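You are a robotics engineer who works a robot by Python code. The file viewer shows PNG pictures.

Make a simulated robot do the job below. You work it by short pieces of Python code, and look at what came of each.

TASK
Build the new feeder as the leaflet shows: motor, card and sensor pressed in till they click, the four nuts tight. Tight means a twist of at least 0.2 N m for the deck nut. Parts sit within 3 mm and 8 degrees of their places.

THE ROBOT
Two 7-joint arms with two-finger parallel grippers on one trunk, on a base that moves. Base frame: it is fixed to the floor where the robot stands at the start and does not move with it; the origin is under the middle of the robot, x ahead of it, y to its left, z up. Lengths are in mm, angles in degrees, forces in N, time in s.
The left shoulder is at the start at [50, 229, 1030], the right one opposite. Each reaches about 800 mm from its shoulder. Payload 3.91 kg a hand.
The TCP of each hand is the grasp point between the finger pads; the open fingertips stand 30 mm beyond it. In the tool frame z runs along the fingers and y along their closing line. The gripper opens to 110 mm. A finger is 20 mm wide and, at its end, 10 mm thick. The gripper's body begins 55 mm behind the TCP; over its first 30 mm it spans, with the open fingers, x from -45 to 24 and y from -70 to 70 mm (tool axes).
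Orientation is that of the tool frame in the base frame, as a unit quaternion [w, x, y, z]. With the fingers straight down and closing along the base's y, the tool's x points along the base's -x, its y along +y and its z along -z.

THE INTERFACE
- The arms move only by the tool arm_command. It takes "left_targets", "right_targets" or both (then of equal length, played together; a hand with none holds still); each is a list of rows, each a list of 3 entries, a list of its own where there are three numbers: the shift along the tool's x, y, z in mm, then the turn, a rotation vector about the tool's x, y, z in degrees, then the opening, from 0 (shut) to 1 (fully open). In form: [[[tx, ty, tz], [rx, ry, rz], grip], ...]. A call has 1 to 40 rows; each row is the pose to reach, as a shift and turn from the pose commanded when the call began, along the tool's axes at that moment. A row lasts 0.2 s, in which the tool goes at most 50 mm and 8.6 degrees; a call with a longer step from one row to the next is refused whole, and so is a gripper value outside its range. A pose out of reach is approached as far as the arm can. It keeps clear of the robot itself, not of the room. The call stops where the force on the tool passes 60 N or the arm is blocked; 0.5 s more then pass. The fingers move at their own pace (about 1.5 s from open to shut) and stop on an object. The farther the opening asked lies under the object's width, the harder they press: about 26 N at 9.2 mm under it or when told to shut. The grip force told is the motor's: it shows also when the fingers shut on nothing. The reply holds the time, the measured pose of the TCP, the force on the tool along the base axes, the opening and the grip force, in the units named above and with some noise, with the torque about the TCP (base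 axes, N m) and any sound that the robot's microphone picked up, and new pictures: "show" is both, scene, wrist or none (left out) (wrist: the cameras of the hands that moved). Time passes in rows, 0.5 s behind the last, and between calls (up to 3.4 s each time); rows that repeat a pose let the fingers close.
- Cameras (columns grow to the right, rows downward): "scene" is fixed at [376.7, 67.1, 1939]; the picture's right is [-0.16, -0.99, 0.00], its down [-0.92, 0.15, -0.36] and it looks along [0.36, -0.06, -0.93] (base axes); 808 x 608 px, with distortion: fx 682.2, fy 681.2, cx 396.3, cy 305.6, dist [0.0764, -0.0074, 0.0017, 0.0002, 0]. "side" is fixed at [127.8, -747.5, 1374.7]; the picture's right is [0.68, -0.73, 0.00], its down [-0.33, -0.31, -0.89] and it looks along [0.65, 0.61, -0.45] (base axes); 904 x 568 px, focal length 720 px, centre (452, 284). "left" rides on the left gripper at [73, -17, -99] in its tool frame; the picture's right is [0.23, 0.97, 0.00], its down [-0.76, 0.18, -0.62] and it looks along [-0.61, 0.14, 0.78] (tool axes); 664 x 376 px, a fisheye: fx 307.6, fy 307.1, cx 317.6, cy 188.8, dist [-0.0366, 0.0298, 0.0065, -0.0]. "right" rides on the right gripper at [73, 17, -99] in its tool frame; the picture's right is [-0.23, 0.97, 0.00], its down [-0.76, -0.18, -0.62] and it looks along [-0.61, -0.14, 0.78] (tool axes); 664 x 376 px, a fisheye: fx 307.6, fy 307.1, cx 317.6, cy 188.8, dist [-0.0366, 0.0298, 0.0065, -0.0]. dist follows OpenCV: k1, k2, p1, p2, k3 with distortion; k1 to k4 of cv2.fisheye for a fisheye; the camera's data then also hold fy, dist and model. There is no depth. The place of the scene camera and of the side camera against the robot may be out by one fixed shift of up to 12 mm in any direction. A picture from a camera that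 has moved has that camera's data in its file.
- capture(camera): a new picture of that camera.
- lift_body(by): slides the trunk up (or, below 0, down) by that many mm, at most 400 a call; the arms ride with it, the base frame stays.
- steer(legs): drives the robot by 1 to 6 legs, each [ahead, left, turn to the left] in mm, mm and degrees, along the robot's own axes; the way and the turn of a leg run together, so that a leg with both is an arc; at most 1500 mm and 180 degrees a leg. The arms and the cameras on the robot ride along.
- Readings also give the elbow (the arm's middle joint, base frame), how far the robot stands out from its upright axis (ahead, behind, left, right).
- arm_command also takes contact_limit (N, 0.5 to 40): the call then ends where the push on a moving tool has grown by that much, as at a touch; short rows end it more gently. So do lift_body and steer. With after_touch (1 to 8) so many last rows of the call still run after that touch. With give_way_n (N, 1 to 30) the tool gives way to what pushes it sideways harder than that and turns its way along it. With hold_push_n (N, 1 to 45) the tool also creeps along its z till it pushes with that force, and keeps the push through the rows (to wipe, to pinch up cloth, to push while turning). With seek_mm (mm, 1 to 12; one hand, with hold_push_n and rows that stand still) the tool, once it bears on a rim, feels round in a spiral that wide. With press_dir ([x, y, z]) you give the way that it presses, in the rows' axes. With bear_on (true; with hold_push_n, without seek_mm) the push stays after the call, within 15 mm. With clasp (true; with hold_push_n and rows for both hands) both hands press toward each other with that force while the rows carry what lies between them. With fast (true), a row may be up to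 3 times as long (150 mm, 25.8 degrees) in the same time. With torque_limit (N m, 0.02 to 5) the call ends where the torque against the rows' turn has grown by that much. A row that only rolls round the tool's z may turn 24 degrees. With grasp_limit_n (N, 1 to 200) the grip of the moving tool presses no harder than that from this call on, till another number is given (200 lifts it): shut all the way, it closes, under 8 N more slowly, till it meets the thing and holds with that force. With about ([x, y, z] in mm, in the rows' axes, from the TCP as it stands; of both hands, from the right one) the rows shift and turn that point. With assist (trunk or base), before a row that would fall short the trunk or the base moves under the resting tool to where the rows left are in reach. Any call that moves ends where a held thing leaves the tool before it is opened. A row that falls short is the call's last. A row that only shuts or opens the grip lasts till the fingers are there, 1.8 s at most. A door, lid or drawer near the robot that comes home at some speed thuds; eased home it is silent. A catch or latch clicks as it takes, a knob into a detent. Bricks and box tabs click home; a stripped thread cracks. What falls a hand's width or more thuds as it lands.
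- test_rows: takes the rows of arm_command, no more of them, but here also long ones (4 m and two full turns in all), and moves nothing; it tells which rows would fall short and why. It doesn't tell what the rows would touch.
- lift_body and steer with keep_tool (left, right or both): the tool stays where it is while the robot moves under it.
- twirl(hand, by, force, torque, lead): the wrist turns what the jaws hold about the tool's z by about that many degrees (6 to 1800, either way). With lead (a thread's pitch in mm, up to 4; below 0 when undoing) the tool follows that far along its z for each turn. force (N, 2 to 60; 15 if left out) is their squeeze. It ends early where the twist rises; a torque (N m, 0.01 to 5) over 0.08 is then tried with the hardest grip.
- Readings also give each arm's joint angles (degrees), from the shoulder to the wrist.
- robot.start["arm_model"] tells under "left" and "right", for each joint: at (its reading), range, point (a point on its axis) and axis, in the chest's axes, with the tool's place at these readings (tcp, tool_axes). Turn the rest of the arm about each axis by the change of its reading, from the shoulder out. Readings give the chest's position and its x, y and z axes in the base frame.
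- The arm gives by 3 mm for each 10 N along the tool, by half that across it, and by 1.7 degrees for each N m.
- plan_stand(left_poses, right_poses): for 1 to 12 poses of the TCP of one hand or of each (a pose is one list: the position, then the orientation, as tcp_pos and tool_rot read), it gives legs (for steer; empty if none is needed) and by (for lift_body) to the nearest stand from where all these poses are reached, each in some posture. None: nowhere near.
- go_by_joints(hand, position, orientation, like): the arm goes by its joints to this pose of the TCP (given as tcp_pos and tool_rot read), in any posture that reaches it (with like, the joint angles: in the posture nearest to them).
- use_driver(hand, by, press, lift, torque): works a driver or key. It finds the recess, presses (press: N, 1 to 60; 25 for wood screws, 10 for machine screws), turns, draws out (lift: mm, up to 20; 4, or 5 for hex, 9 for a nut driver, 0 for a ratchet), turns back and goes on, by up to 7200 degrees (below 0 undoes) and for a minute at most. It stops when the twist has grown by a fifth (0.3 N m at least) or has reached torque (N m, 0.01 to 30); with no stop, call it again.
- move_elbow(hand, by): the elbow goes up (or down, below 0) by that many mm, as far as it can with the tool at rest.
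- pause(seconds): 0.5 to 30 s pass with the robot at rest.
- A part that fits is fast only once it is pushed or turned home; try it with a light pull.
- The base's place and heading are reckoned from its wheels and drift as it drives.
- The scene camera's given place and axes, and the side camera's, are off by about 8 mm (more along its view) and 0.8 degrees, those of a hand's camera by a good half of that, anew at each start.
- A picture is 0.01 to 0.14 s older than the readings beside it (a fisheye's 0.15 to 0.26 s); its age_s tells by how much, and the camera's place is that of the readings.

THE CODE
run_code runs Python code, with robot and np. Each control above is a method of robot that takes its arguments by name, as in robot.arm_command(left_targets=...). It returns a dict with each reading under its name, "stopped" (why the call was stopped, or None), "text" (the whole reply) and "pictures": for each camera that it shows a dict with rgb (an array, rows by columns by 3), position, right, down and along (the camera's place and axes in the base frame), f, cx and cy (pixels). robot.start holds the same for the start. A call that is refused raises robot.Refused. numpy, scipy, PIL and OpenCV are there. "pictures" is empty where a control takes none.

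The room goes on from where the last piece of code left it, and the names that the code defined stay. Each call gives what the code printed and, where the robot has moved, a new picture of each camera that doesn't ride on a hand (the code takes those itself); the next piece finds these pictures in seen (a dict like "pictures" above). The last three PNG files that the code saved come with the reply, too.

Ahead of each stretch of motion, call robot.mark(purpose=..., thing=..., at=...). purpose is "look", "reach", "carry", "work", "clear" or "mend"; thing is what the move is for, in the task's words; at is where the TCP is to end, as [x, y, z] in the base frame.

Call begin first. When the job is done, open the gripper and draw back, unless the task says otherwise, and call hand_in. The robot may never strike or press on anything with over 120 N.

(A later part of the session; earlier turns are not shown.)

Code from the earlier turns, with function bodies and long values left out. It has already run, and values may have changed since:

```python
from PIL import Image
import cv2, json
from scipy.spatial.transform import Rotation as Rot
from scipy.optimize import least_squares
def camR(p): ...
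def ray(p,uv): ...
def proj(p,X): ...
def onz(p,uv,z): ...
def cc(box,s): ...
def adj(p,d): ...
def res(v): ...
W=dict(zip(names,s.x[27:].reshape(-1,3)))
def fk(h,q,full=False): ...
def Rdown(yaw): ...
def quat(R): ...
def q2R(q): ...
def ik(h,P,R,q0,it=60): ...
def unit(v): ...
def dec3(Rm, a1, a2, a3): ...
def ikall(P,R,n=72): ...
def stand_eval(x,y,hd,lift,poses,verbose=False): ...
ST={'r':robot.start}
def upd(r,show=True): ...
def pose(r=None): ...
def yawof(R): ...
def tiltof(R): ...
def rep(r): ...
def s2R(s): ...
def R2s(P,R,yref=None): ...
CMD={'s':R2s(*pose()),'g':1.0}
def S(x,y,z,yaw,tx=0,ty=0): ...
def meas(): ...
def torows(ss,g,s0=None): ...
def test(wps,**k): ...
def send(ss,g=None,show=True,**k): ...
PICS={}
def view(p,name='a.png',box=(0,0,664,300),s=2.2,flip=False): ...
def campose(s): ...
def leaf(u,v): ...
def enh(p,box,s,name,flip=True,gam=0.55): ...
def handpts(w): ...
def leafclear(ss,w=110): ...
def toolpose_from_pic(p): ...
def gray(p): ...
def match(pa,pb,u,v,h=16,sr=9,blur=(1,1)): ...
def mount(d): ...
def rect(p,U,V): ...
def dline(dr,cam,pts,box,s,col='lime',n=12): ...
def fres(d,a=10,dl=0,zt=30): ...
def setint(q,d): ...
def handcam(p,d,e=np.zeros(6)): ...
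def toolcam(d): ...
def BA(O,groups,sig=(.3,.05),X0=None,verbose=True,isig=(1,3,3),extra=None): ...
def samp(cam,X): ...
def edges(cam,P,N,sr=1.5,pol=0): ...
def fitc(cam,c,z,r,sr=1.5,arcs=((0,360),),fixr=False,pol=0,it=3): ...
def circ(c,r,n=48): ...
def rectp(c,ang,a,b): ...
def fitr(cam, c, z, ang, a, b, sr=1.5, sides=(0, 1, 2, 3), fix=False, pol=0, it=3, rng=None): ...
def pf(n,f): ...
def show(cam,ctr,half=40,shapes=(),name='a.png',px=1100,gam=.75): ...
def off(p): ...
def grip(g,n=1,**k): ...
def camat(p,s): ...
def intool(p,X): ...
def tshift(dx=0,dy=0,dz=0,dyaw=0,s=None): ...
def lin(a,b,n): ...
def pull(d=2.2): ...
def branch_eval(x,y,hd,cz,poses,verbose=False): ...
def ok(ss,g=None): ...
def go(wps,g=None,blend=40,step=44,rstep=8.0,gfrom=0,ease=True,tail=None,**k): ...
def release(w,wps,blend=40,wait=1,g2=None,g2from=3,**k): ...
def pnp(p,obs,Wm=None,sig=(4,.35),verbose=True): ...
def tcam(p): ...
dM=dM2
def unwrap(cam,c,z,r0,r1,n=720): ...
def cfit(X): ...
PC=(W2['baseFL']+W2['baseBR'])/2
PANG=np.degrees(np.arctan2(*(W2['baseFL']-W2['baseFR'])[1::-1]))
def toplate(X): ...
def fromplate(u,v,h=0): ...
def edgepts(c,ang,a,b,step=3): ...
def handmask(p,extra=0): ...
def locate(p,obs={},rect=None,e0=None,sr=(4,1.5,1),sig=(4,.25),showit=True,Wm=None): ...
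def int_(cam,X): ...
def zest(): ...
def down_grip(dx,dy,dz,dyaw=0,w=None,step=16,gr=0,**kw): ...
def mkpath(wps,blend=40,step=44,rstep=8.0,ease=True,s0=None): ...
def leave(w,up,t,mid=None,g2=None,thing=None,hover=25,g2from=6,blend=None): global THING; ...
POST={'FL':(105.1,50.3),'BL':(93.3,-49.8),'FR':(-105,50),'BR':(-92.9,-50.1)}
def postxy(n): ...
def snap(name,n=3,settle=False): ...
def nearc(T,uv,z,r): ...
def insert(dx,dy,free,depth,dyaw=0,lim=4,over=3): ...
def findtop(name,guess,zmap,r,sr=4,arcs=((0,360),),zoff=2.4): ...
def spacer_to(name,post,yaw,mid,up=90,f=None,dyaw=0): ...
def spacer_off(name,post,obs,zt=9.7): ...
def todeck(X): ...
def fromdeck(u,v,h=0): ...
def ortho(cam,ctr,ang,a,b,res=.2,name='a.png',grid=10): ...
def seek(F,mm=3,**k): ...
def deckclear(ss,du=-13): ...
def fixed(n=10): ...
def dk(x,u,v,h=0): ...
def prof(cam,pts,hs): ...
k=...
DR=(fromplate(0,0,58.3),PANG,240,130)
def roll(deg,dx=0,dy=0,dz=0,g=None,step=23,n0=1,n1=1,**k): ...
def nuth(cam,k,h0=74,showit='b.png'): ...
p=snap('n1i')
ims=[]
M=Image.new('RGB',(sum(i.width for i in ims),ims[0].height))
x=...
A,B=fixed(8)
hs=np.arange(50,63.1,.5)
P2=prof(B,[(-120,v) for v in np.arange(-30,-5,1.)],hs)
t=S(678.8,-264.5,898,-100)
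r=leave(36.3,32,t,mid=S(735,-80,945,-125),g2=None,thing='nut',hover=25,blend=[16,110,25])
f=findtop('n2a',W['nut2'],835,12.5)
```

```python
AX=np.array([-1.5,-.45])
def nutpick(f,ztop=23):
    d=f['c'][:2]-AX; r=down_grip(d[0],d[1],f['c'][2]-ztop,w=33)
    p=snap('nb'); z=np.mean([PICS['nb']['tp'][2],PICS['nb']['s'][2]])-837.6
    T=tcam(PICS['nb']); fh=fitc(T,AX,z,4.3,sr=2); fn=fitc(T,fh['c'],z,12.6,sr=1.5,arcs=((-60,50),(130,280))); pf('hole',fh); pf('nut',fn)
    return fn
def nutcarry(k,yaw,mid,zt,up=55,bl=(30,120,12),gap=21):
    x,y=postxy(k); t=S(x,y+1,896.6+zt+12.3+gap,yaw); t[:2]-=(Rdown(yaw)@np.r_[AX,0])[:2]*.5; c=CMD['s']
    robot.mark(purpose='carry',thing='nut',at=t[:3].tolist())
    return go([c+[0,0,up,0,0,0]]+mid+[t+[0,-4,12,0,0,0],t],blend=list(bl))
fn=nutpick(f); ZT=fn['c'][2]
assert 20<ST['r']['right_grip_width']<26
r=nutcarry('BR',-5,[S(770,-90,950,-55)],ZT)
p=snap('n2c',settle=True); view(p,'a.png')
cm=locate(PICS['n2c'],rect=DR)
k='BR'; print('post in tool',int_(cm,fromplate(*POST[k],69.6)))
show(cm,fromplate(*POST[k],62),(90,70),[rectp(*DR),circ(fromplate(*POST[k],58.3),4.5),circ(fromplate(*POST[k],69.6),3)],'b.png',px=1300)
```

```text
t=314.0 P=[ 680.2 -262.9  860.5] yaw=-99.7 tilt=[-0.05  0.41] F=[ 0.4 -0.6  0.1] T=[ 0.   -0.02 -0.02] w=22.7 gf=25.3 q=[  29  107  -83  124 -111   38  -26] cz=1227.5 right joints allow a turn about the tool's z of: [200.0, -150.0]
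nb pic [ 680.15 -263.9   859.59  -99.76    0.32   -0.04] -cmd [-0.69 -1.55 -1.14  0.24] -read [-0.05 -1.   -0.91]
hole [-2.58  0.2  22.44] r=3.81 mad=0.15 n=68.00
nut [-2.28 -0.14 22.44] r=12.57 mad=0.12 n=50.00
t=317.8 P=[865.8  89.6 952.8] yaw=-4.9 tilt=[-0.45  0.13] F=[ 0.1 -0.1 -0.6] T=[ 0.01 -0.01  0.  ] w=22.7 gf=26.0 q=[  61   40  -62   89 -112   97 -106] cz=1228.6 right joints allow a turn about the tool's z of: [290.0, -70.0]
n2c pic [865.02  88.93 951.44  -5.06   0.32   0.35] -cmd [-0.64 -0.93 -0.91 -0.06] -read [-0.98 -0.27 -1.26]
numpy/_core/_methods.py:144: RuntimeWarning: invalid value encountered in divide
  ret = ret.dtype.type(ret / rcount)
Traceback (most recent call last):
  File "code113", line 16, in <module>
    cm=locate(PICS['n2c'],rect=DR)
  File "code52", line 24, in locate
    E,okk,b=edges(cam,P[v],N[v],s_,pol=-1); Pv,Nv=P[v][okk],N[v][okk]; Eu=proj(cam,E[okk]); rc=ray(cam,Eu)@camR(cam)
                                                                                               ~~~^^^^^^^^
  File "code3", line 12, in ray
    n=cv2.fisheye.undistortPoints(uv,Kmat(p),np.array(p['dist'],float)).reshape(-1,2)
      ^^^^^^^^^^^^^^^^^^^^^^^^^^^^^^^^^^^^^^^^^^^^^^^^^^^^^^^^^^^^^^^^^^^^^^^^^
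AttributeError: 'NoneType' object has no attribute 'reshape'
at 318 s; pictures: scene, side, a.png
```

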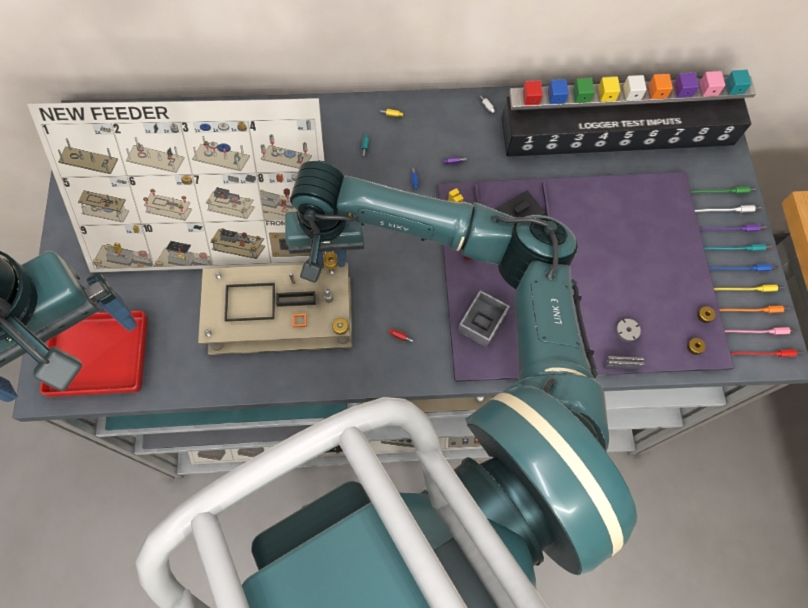

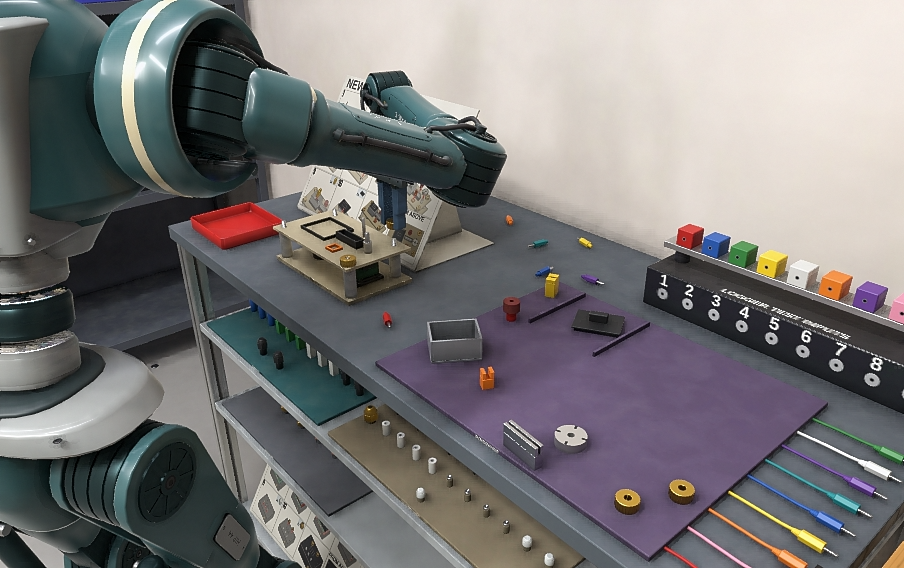

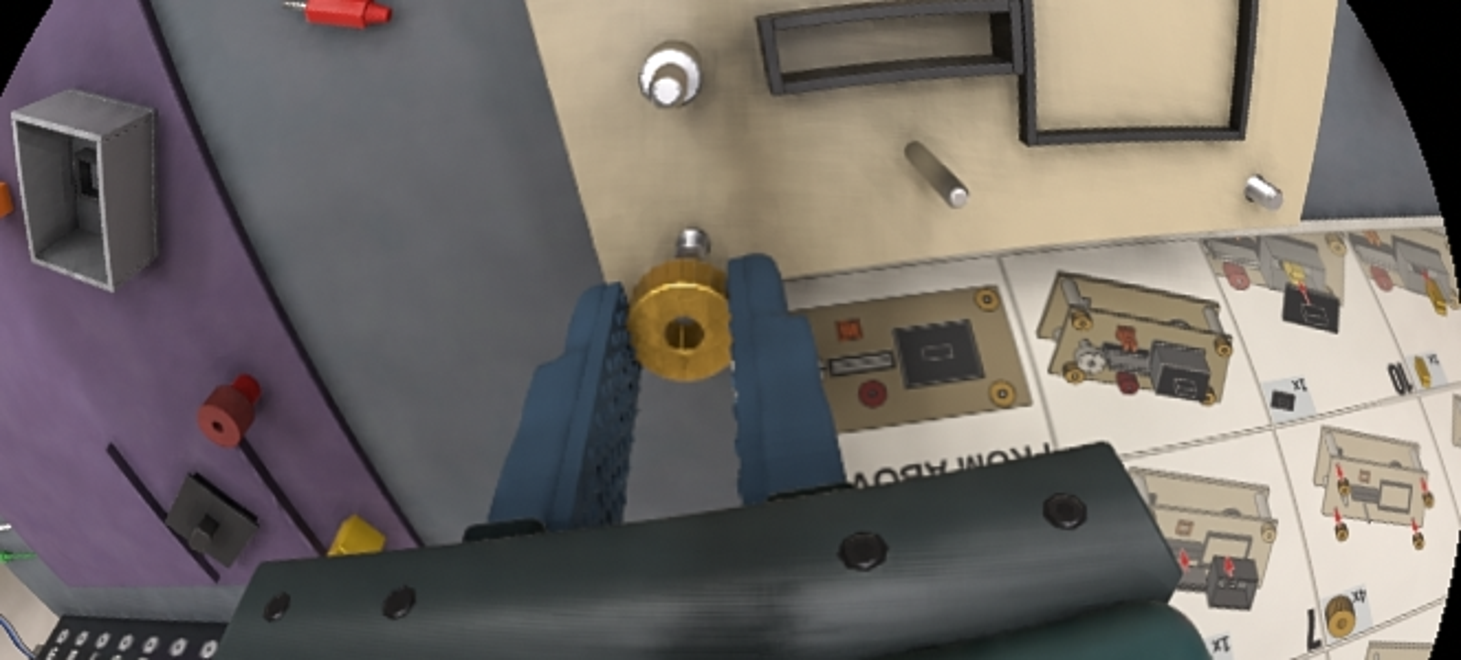

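```python
DH=58.3
BOX={'deck':[0,0,240,130,-5,0],'hop':[41,0,79,63,0,4.3],'slot':[-33.8,0,62.5,18.4,0,15.5],'sen':[-39.3,35,23,21,0,4.3]}
def boxedges(B,cpos,step=2.5):
    cu,cv,a,b,h0,h1=B; out=[]
    for k_,(n,hl,ll) in enumerate((((1,0),a,b),((0,1),b,a),((-1,0),a,b),((0,-1),b,a))):
        n=np.array(n,float); tt=np.array([-n[1],n[0]]); m_=np.array([cu,cv])+n*hl/2
        h=h0 if (cpos[:2]-m_)@n>0 else h1
        for s_ in np.linspace(-1,1,max(4,int(ll/step)))*(1-5/ll): out.append((k_,s_,h==h0,*(m_+tt*s_*ll/2),DH+h,*n))
    return np.array(out,float)
def Pp(X): return PC+np.atleast_2d(X)@Rot.from_euler('z',PANG,degrees=True).as_matrix().T
RP=Rot.from_euler('z',PANG,degrees=True).as_matrix()
def deckobs(p,e,sr,boxes=None,extra=None):
    cam=handcam(p,dM,e); m=handmask(p); cv2.circle(m,(311,143),36,1,-1)
    if extra is not None: m|=extra
    cp=toplate(cam['position']); O=[]
    for nm,B in (boxes or BOX).items():
        E_=boxedges(B,cp,4 if nm=='deck' else 2); P=Pp(E_[:,3:6]); N=np.c_[E_[:,6:8],0*E_[:,0]]@RP.T
        u=proj(cam,P).round().astype(int); v=(u[:,0]>=2)&(u[:,0]<662)&(u[:,1]>=2)&(u[:,1]<374); v[v]=m[u[v,1],u[v,0]]==0
        if v.sum()<3: continue
        E,okk,b=edges(cam,P[v],N[v],sr,pol=0 if nm=='deck' else 1); okk&=np.isfinite(E).all(1)&(b>(1.0 if sr>2 else .3)*sr/1.5*.6)
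        if okk.sum()<3: continue
        O.append((nm,E_[v][okk],ray(cam,proj(cam,E[okk])).reshape(-1,3)@camR(cam)))
    return O
def deckres(p,e,O,boxes=None):
    c=handcam(p,dM,e); cp=toplate(c['position']); r=[]
    for nm,E_,rc in O:
        cu,cv,a,b,h0,h1=(boxes or BOX)[nm]; d=rc@camR(c).T@RP; h=DH+np.where(E_[:,2]>0,h0,h1)
        Y=cp+d*((h-cp[2])/d[:,2])[:,None]; sc=150/np.linalg.norm(Y-cp,axis=1)
        r.append((((Y[:,:2]-[cu,cv])*E_[:,6:8]).sum(1)-np.where(E_[:,0]%2==0,a,b)/2)*sc)
    return np.concatenate(r)
E0=np.array([-.3,-1.6,-2.2,0,0,0])
def dloc(name,e0=None,srs=(3.5,2,1.2,1),boxes=None,extra=None,verbose=True,pts={}):
    p=PICS[name]; e=(E0 if e0 is None else e0).copy()
    for sr in srs:
        O=deckobs(p,e,sr,boxes,extra)
        def f(e): return np.concatenate([deckres(p,e,O,boxes)/.3,(e-E0)/[2,2,1.2,.3,.3,1]]+[(proj(handcam(p,dM,e),fromplate(*X))-uv)/.15 for X,uv in pts.items()])
        s=least_squares(f,e,loss='cauchy',f_scale=1.2); e=s.x
    cam=handcam(p,dM,e); P_,R_=toolpose_from_pic(p); cam['P']=P_+e[:3]; cam['R']=Rot.from_rotvec(np.radians(e[3:])).as_matrix()@R_; cam['e']=e; cam['O']=O
    if verbose: print(name,'e',e,'+-',np.sqrt(np.diag(np.linalg.inv(s.jac.T@s.jac)))[:3],{nm:len(a) for nm,a,b in O},'mad',round(np.median(np.abs(deckres(p,e,O,boxes))),2),'tool',R2s(cam['P'],cam['R'],p['cmd'][3]))
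    return cam
names=['n1c','n1d','n1g','n1h','n1i','n2c','d3']
names=names[:-1]
ES={n:dloc(n)['e'] for n in names}
for it in range(3):
    OS={n:deckobs(PICS[n],ES[n],1.2) for n in names}; ks=['hop','slot','sen']
    def unpack(x):
        Bx=dict(BOX)
        for i,k_ in enumerate(ks): Bx[k_]=[*x[i*5:i*5+4],0,x[i*5+4]]
        return Bx,x[15:].reshape(-1,6)
    def f(x):
        Bx,es=unpack(x); return np.concatenate([np.r_[deckres(PICS[n],e,OS[n],Bx)/.3,(e-E0)/[2,2,1.2,.3,.3,1]] for n,e in zip(names,es)])
    s=least_squares(f,np.r_[np.concatenate([np.r_[BOX[k_][:4],BOX[k_][5]] for k_ in ks]),np.concatenate([ES[n] for n in names])],loss='cauchy',f_scale=1.2)
    BOX,es=unpack(s.x); ES=dict(zip(names,es))
print({k_:np.round(v,2) for k_,v in BOX.items()})
CD={n:dloc(n,ES[n],srs=(1.2,1)) for n in names}
def boxshapes(boxes=None): return [rectp(fromplate(B[0],B[1],DH+B[5]),PANG,B[2],B[3]) for B in (boxes or BOX).values()]
cm=CD['n2c']; k='BR'; print('post in tool',int_(cm,fromplate(*POST[k],69.6)))
show(cm,fromplate(0,-40,60),(230,90),boxshapes()+[circ(fromplate(*POST[k],58.3),4.5),circ(fromplate(*POST['BL'],69.6),3)],'a.png',px=1840)
show(cm,fromplate(*POST[k],62),(45,45),[circ(fromplate(*POST[k],58.3),4.5),circ(fromplate(*POST[k],69.6),3)],'b.png',px=800)
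```

```text
n1c e [-2.1  -0.51  7.08 -1.53  2.09 -0.7 ] +- [0.2  0.23 0.48] {'deck': 71, 'hop': 127, 'slot': 78, 'sen': 19} mad 0.16 tool [761.48  88.36 962.7  -21.05  -1.65   2.17]
n1d e [-0.59  0.25 -0.06 -0.76  0.26 -0.29] +- [0.22 0.15 0.35] {'deck': 36, 'hop': 129, 'slot': 49, 'sen': 24} mad 0.11 tool [765.25  89.61 933.31 -20.71  -0.91   0.39]
n1g e [-0.45 -4.61  3.04  0.32  2.14  1.1 ] +- [0.16 0.24 0.39] {'deck': 39, 'hop': 59, 'slot': 70, 'sen': 19} mad 0.24 tool [765.5   86.86 927.99 -48.99   0.04   2.06]
n1h e [-1.4  -4.75 -0.13  0.03  0.45  0.04] +- [0.31 0.26 0.5 ] {'deck': 56, 'sen': 11} mad 0.08 tool [ 765.3    85.19  917.92 -260.74    0.24    0.86]
n1i e [ 1.59 -1.77  0.97 -0.77 -0.16 -0.04] +- [0.13 0.1  0.2 ] {'deck': 61, 'hop': 55, 'slot': 50, 'sen': 20} mad 0.18 tool [ 766.31   87.56  918.22 -160.55   -0.63   -0.03]
n2c e [-0.1  -4.21 -2.72  0.55 -0.04  0.2 ] +- [0.17 0.14 0.23] {'deck': 70, 'hop': 70, 'slot': 48} mad 0.1 tool [864.92  84.72 948.72  -4.86   0.87   0.31]
{'deck': array([  0,   0, 240, 130,  -5,   0]), 'hop': array([41.32,  0.11, 79.26, 64.15,  0.  ,  4.46]), 'slot': array([-33.28,   0.13,  64.91,  19.37,   0.  ,  12.7 ]), 'sen': array([-39.06,  36.62,  23.43,  21.62,   0.  ,   3.32])}
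n1c e [-3.19  0.14 -0.67 -0.81 -0.53 -0.48] +- [0.14 0.13 0.29] {'deck': 98, 'hop': 137, 'slot': 82, 'sen': 33} mad 0.08 tool [760.38  89.01 954.95 -20.83  -0.95  -0.45]
n1d e [-2.56  0.45 -0.12 -0.83 -0.67 -0.41] +- [0.11 0.11 0.21] {'deck': 85, 'hop': 130, 'slot': 78, 'sen': 35} mad 0.08 tool [763.28  89.81 933.26 -20.83  -0.99  -0.55]
n1g e [-1.17 -5.76 -2.75  1.54  0.01  1.48] +- [0.14 0.18 0.31] {'deck': 46, 'hop': 54, 'slot': 81, 'sen': 41} mad 0.12 tool [764.78  85.72 922.2  -48.61   1.29  -0.05]
n1h e [-1.59 -4.65 -0.33 -0.    0.3   0.01] +- [0.34 0.3  0.57] {'deck': 57, 'sen': 8} mad 0.08 tool [ 765.11   85.29  917.73 -260.78    0.21    0.71]
n1i e [ 1.84 -2.15  0.61 -0.46 -0.1   0.08] +- [0.11 0.07 0.19] {'deck': 61, 'hop': 55, 'slot': 51, 'sen': 42} mad 0.06 tool [ 766.56   87.18  917.86 -160.43   -0.33    0.03]
n2c e [-0.85 -4.23 -2.21  0.49 -0.11 -0.18] +- [0.18 0.17 0.26] {'deck': 72, 'hop': 71, 'slot': 48} mad 0.14 tool [864.17  84.7  949.23  -5.24   0.81   0.24]
post in tool [-2.04  2.28 55.1 ]
a.png box (234, -12) s 4
b.png box (271, 69) s 8
at 318 s; pictures: a.png, b.png
```

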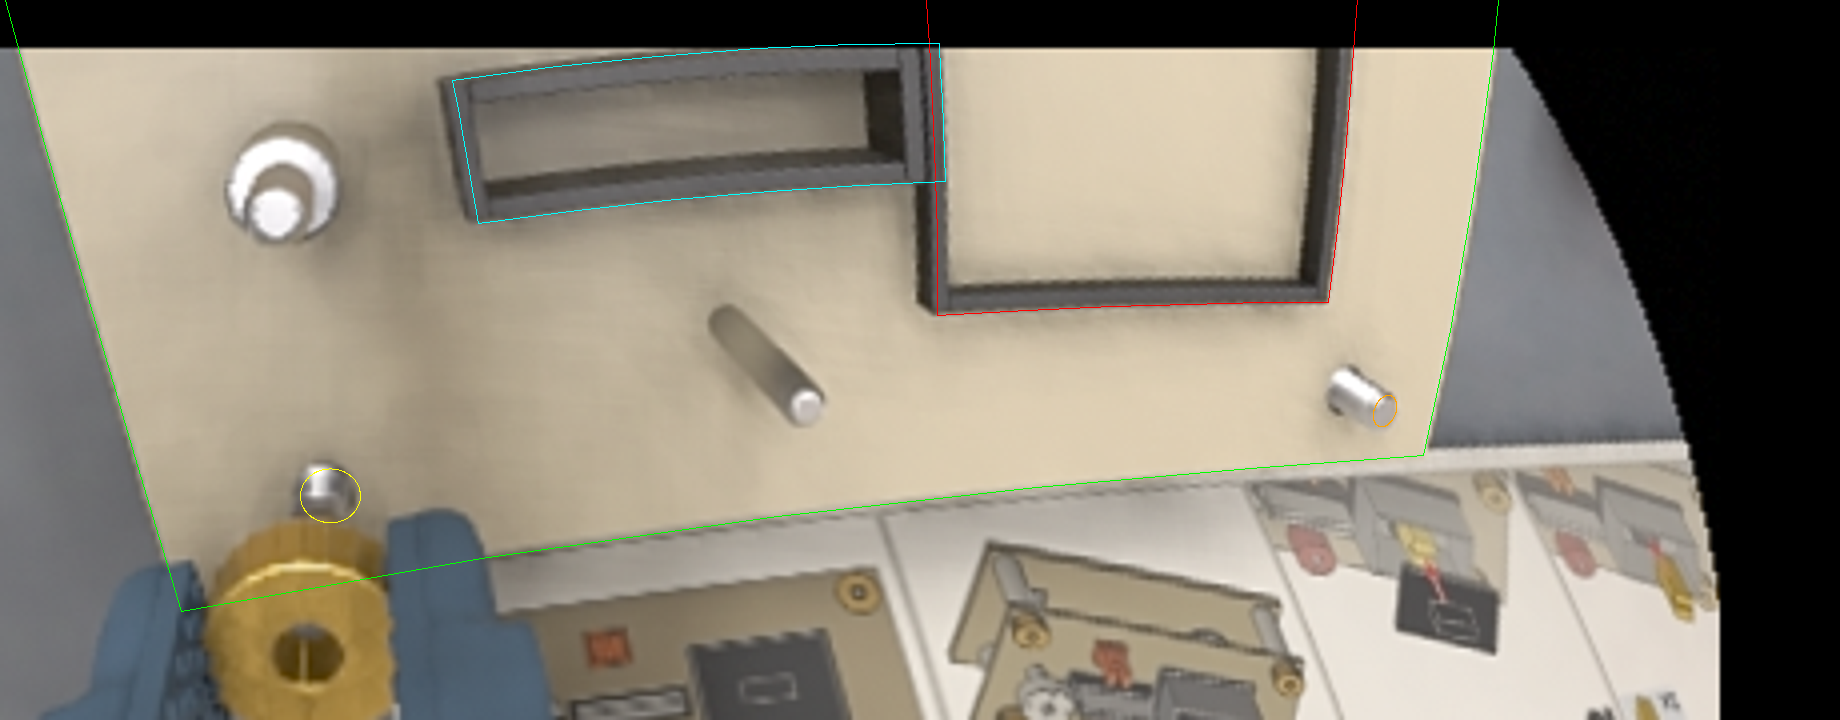

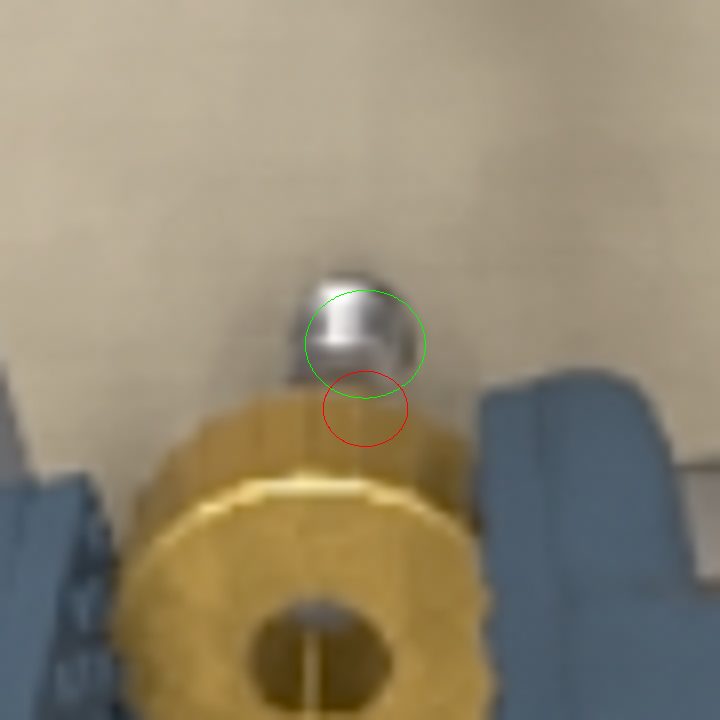

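```python
def postfoot(name,guess=(-1,0),name_out='b.png'):
    p=PICS[name]; T=tcam(p); z=np.mean([p['tp'][2],p['s'][2],p['cmd'][2]])-2.3-PC[2]-DH
    best=None
    for ox in(-1.5,0,1.5):
        for oy in(-1.5,0,1.5):
            f=fitc(T,np.array(guess)+[ox,oy],z,4.5,sr=1.3,arcs=((-100,85),),fixr=True,pol=1); sc=f['mad']+.5*(1-f['n']/37)
            if best is None or sc<best[0]: best=(sc,f)
    f=best[1]; pf('foot',f); show(T,f['c'],(25,25),[f],name_out,px=700); return f
f=postfoot('n2c',(-.8,1.1))
T=tcam(PICS['n2c']); print(onz(T,cc((271,69),8)(350,328),f['c'][2]))
fn=fitc(T,AX,ZT,12.6,sr=1.5,arcs=((-60,50),(130,280))); pf('nut',fn); fh=fitc(T,fn['c'],ZT,4.3,sr=1); pf('hole',fh)
```

```text
foot [-0.26  1.06 67.  ] r=4.50 mad=0.10 n=34.00
b.png box (289, 84) s 14
[-0.75  1.24 67.  ]
nut [-2.39 -0.22 22.44] r=12.71 mad=0.11 n=49.00
hole [-2.32 -0.25 22.44] r=4.16 mad=0.07 n=72.00
at 318 s; pictures: b.png
```

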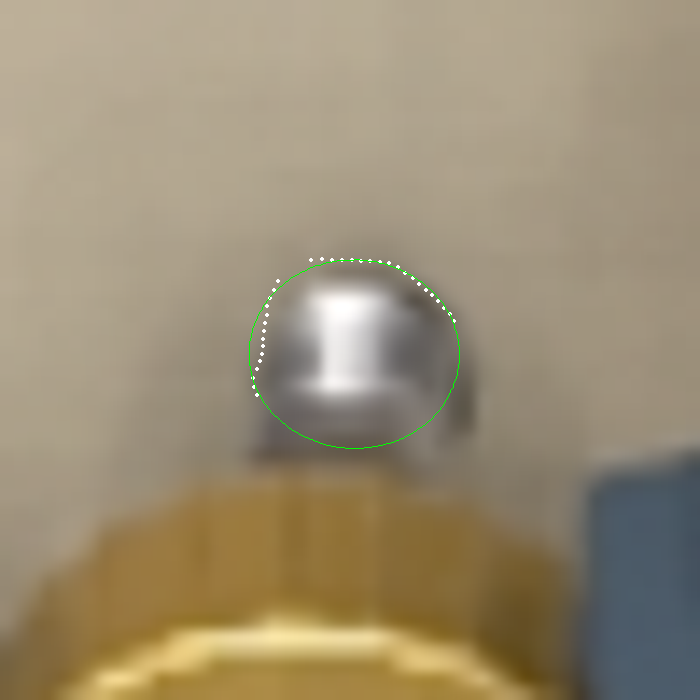

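```python
d=np.array([-.9,1.4])-fh['c'][:2]
robot.mark(purpose='carry',thing='nut',at=tshift(d[0],d[1],-23)[:3].tolist())
sk=insert(d[0],d[1],21,30,lim=3,over=0)
p=snap('n2d'); cm=dloc('n2d',ES['n2c']); print('post in tool',int_(cm,fromplate(*POST[k],69.6))+[1.1,-.9,0])
view(p,'a.png')
```

```text
t=320.8 P=[863.7  90.2 923.9] yaw=-5.0 tilt=[-0.22  0.12] F=[-1.   0.4 -0.2] T=[-0.03 -0.05  0.  ] w=22.7 gf=25.6 q=[  58   39  -64   88 -114   94 -107] cz=1228.6 right joints allow a turn about the tool's z of: [290.0, -60.0] stopped in row 9 (right hand): the force on the tool changed by as much as was asked; the commanded pose now lies on the row's line, as far along as the tool got
STOPPED stopped in row 9 (right hand): the force on the tool changed by as much as was asked; the commanded pose now lies on the row's line, as far along as the tool got
sank 28.4 of 30
n2d pic [864.71  90.11 924.61  -4.94   0.27   0.38] -cmd [ 1.01 -0.09  0.71  0.06] -read [ 1.01 -0.09  0.71]
n2d e [-2.21 -2.05 -0.81 -0.74 -0.29 -0.5 ] +- [0.11 0.1  0.21] {'deck': 67, 'hop': 74, 'slot': 71} mad 0.12 tool [862.5   88.06 923.8   -5.44  -0.46   0.09]
post in tool [-2.64 -0.79 29.64]
at 321 s; pictures: scene, side, a.png
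```

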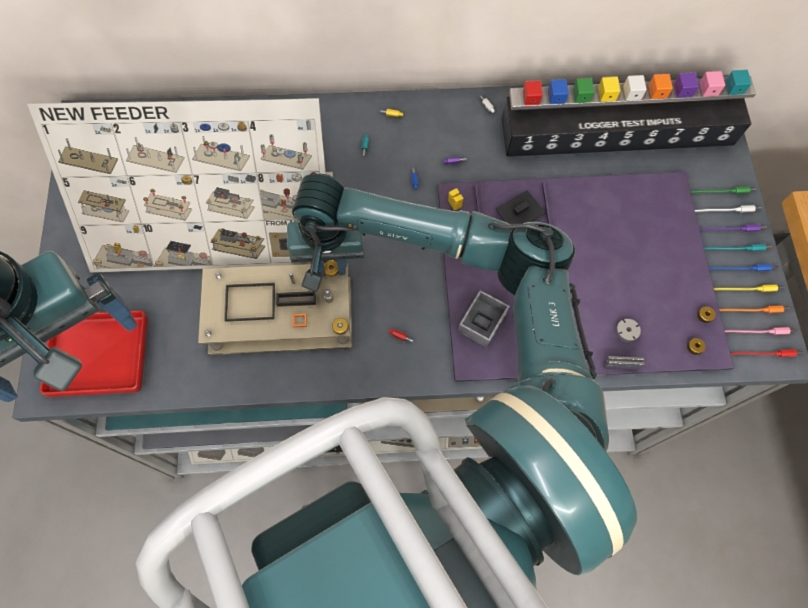

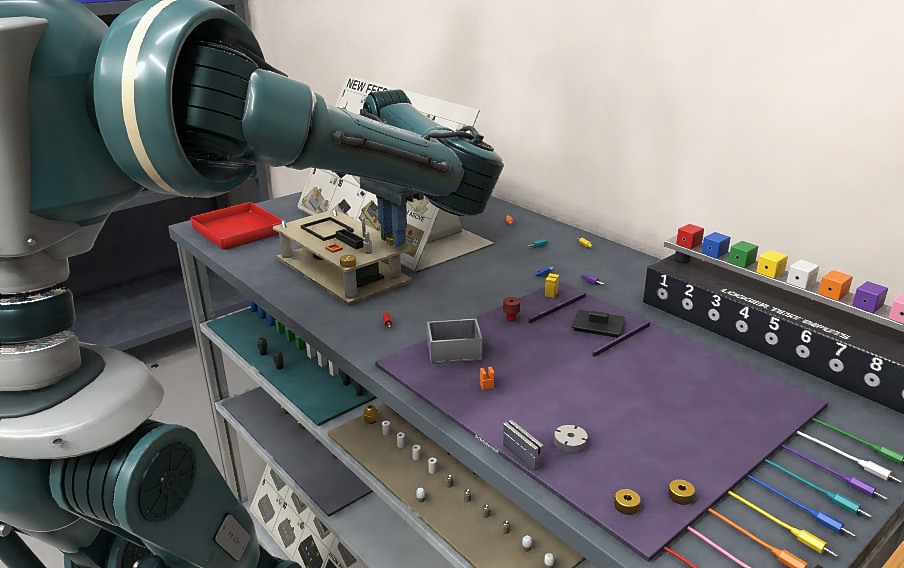

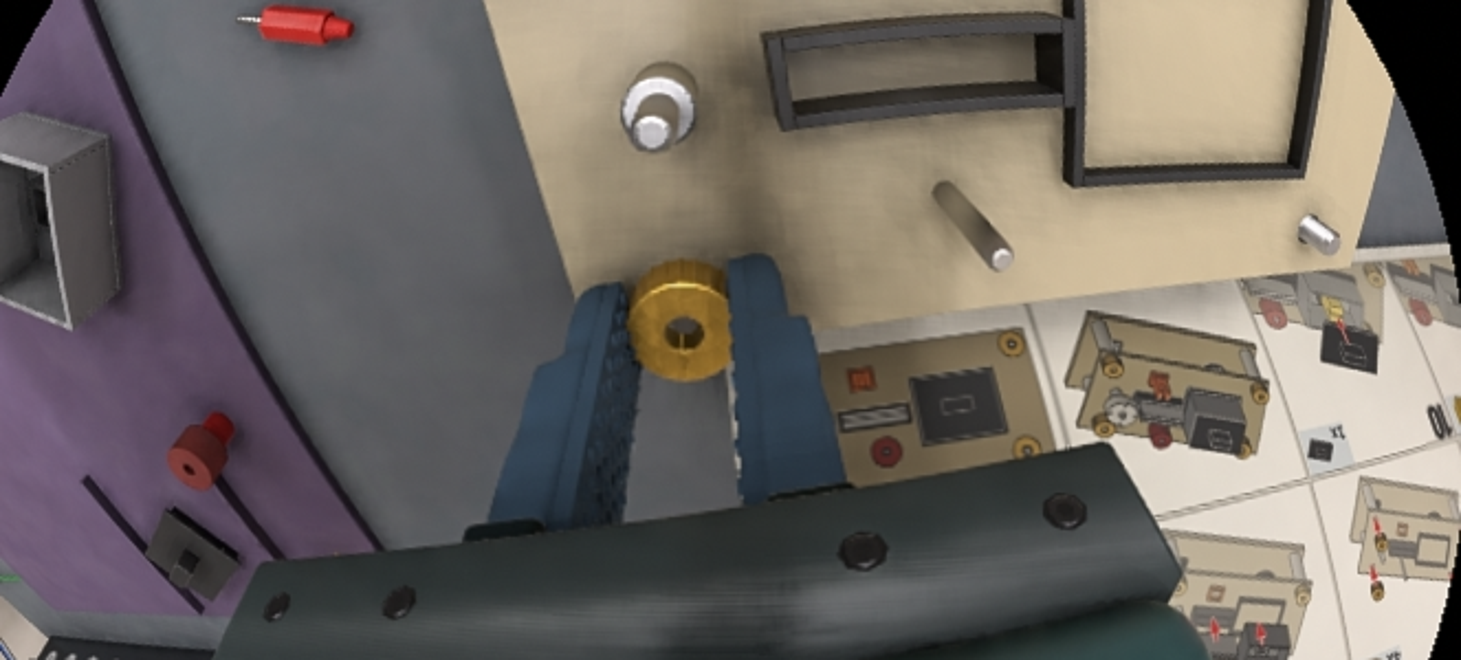

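```python
OPEN=32/110; SOFT=18/110
def rowsroll(a0,a1,z0,z1,g,dx=0,dy=0,step=23.5):
    n=int(np.ceil(abs(a1-a0)/step)); return [[[dx,dy,z0+(z1-z0)*(i+1)/n],[0,0,a0+(a1-a0)*(i+1)/n],g] for i in range(n)]
def sendrows(rows,dyaw,**k):
    y0=CMD['s'][3]; r=upd(robot.arm_command(right_targets=rows,**k)); CMD['g']=rows[-1][2]
    CMD['s']=R2s(*pose(),y0+dyaw*(.5 if r['stopped'] else 1)); return r
def cycles(n,lead=1.3,A=180,dx=0,dy=0,dz=0):
    # starts shut at the end of a stroke; ends shut at the end of a stroke
    rows=[]; z=0
    for i in range(n):
        rows+=[[[0 if i==0 else dx,0 if i==0 else dy,z],[0,0,0],OPEN]]; z2=z+(dz if i==0 else 0)
        rows+=rowsroll(0,-A,z,z2,OPEN,dx,dy); z=z2
        rows+=[[[dx,dy,z],[0,0,-A],SOFT]]+rowsroll(-A,0,z,z+lead*A/360,SOFT,dx,dy); z+=lead*A/360
    return sendrows(rows,0)
def tipdepth(name,z=23.3,out='b.png'):
    T=tcam(PICS[name]); fh=fitc(T,AX,z,4.2,sr=2); fn=fitc(T,fh['c'],z,12.5,sr=1.5,arcs=((-60,50),(130,280))); pf('nut',fn)
    show(T,fn['c'],(32,32),[circ(fn['c'],4.2)]+[circ(fn['c']+[0,0,d_],3) for d_ in (0,2,4)],out,px=800,gam=1)
    return fn
robot.mark(purpose='work',thing='nut',at=(CMD['s'][:3]-[0,0,5]).tolist())
r=roll(180,n0=1,n1=0,hold_push_n=4,torque_limit=.2)
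if not r['stopped']:
    r=cycles(2)
p=snap('n2e'); tipdepth('n2e',22.6); view(p,'a.png')
```

```text
t=323.3 P=[867.5  90.3 922.5] yaw=174.8 tilt=[0.48 0.44] F=[ 5.7 -0.2  3.9] T=[-0.11 -0.17  0.05] w=22.7 gf=26.3 q=[  46   32  -43   88 -129  104   66] cz=1228.7 right joints allow a turn about the tool's z of: [120.0, -250.0]
t=333.0 P=[865.   89.3 920.2] yaw=174.7 tilt=[0.01 0.23] F=[ 2.3  0.8 -0.2] T=[-0.09 -0.06  0.  ] w=23.0 gf=13.3 q=[  47   33  -46   88 -127  103   68] cz=1227.1 right joints allow a turn about the tool's z of: [120.0, -250.0]
n2e pic [ 863.88   88.42  919.3  -185.29    0.19   -0.06] -cmd [-1.12 -0.88 -0.9  -0.02] -read [-1.12 -0.88 -0.9 ]
nut [-1.84 -0.67 22.6 ] r=12.34 mad=0.10 n=50.00
b.png box (277, 118) s 12
at 333 s; pictures: scene, side, b.png, a.png
```

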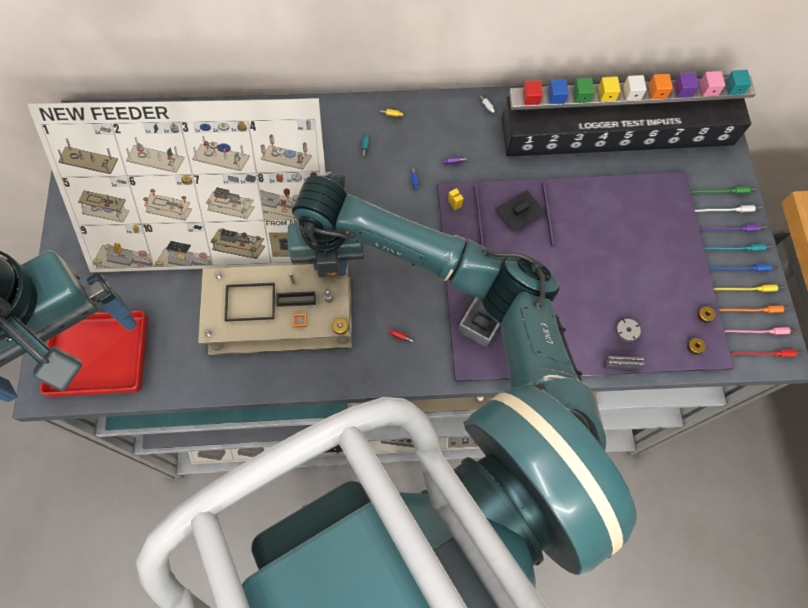

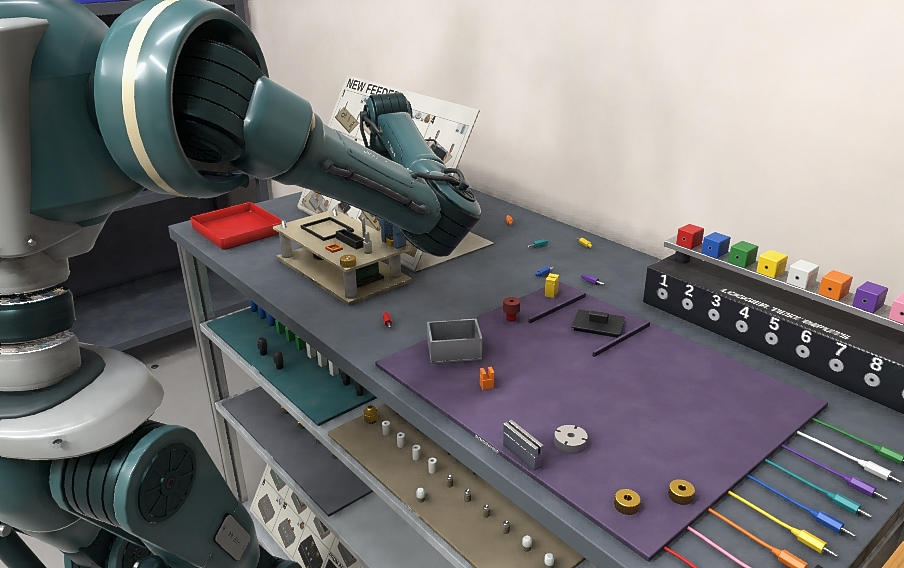

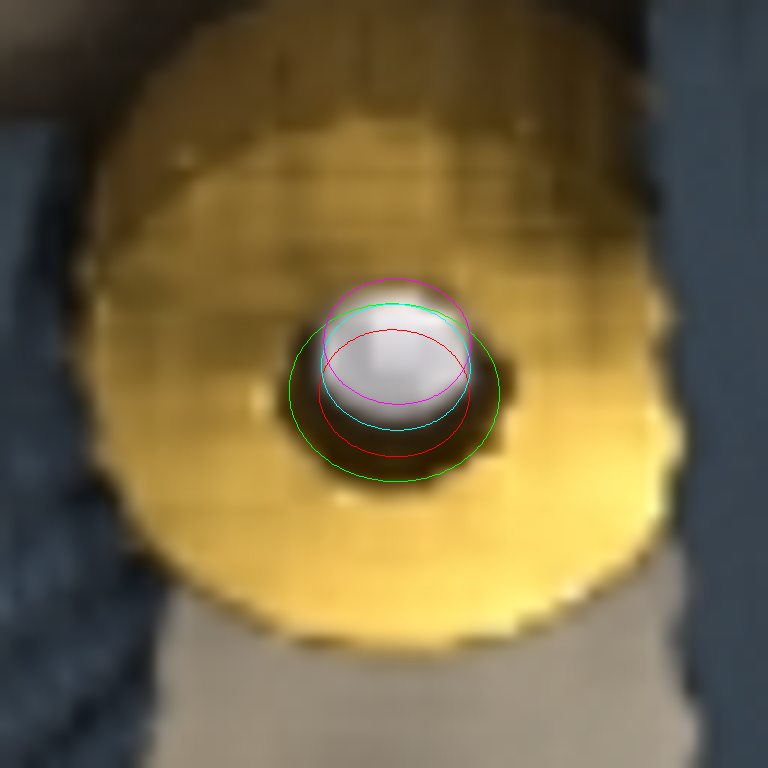

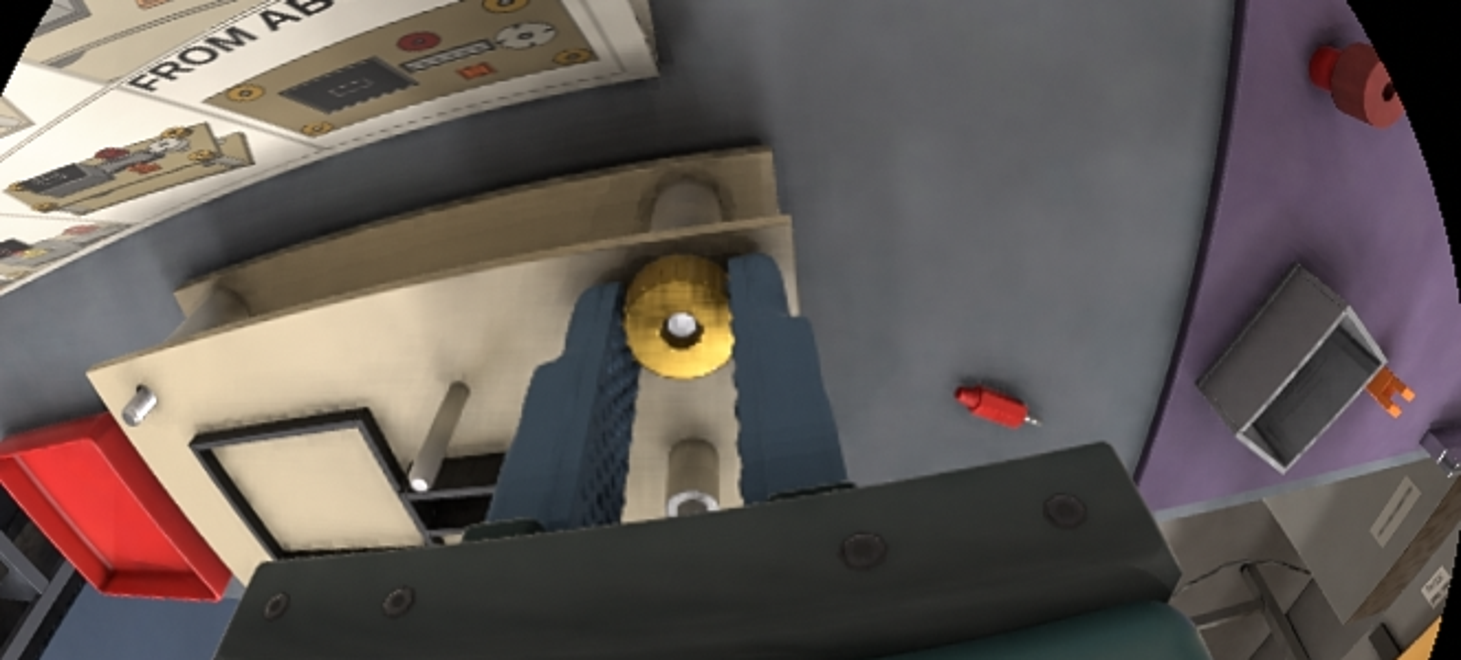

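```python
def cycles(n,lead=1.25,A=180,dx=0,dy=0,dz=0,**k):
    rows=[]; z=0
    for i in range(n):
        rows+=[[[0 if i==0 else dx,0 if i==0 else dy,z],[0,0,0],OPEN]]; z2=z+(dz if i==0 else 0)
        rows+=rowsroll(0,-A,z,z2,OPEN,dx,dy); z=z2
        rows+=[[[dx,dy,z],[0,0,-A],SOFT]]+rowsroll(-A,0,z,z+lead*A/360,SOFT,dx,dy); z+=lead*A/360
    return sendrows(rows,0,**k)
r=cycles(2)
r=cycles(2,torque_limit=.12)
p=snap('n2f'); tipdepth('n2f',23)
```

```text
t=342.4 P=[863.9  90.3 918.2] yaw=174.6 tilt=[-0.1   0.35] F=[3.6 0.1 2. ] T=[-0.05 -0.11  0.03] w=23.0 gf=12.9 q=[  48   33  -47   88 -126  102   68] cz=1227.6 right joints allow a turn about the tool's z of: [120.0, -250.0]
t=351.7 P=[864.8  90.7 917.6] yaw=174.7 tilt=[0.13 0.22] F=[3.9 1.3 0.1] T=[-0.03 -0.17  0.03] w=23.0 gf=13.2 q=[  48   34  -48   87 -125  101   68] cz=1227.2 right joints allow a turn about the tool's z of: [120.0, -250.0]
n2f pic [ 865.36   90.17  918.51 -185.39    0.08   -0.02] -cmd [ 0.56 -0.53  0.91 -0.12] -read [ 0.56 -0.53  0.91]
nut [-2.8  -0.62 23.  ] r=12.25 mad=0.09 n=51.00
b.png box (278, 120) s 12
at 352 s; pictures: scene, side, b.png
```

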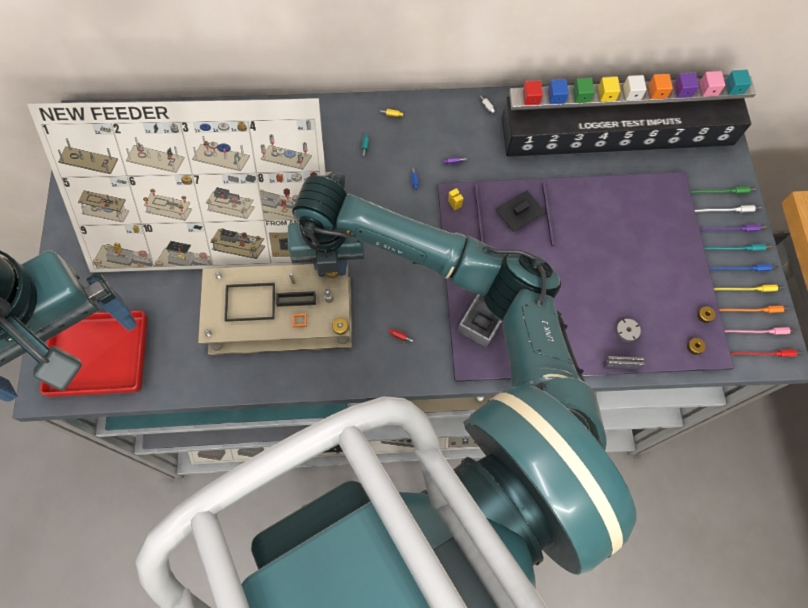

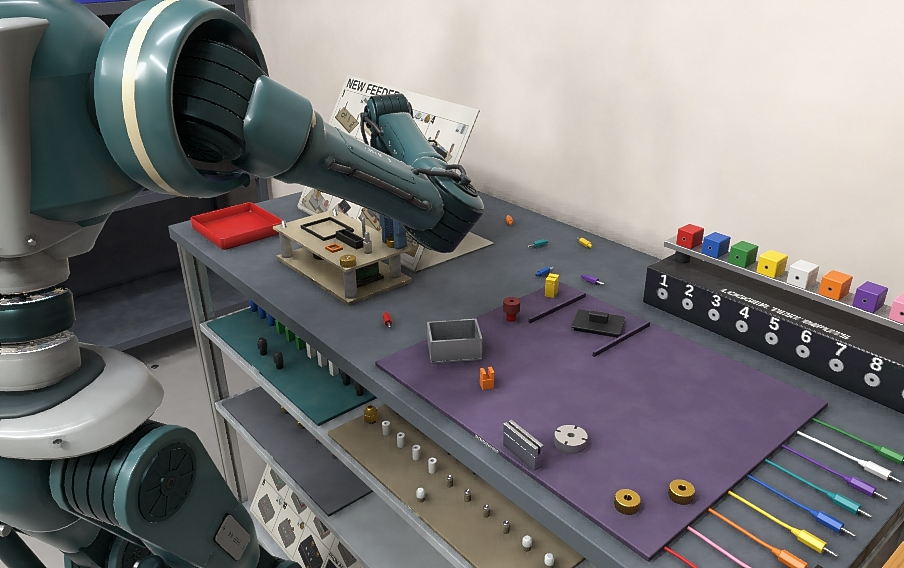

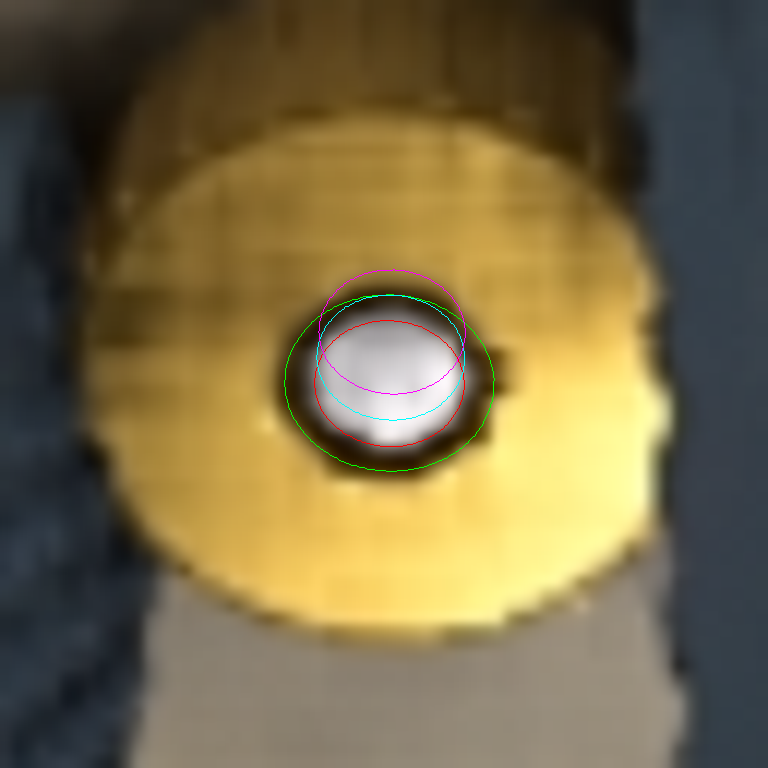

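```python
def back(A=180,dx=0,dy=0,dz=0,g=SOFT):
    return sendrows([[[0,0,0],[0,0,0],OPEN]]+rowsroll(0,-A,0,dz,OPEN,dx,dy)+[[[dx,dy,dz],[0,0,-A],g]],A)
def fwd(A=180,lim=.1,step=20,lead=1.25,g=None):
    y0=CMD['s'][3]; r=sendrows(rowsroll(0,A,0,lead*A/360,CMD['g'] if g is None else g,step=step),-A,torque_limit=lim); print('turned',round(y0-CMD['s'][3])); return r
back(dx=-.8,dz=-.3); r=fwd()
if not r['stopped']:
    p=snap('n2g'); tipdepth('n2g',23)
```

```text
t=355.1 P=[863.7  89.8 916.1] yaw=-4.8 tilt=[-0.1   0.46] F=[0.8 0.5 0.6] T=[-0.02  0.03  0.04] w=23.0 gf=13.0 q=[  62   41  -70   88 -111   89 -106] cz=1226.6 right joints allow a turn about the tool's z of: [300.0, -70.0]
t=357.3 P=[867.9  90.1 917.8] yaw=174.8 tilt=[0.59 0.43] F=[ 9.8  1.7 -0.1] T=[-0.01 -0.24  0.05] w=23.2 gf=13.2 q=[  48   34  -48   88 -126  101   68] cz=1227.7 right joints allow a turn about the tool's z of: [120.0, -250.0]
turned 180
n2g pic [ 866.55   89.43  917.34 -185.25    0.4    -0.75] -cmd [-1.35 -0.67 -0.46 -0.09] -read [-1.35 -0.67 -0.46]
nut [-4.44 -0.67 23.  ] r=12.37 mad=0.11 n=51.00
b.png box (279, 122) s 12
at 357 s; pictures: scene, side, b.png
```

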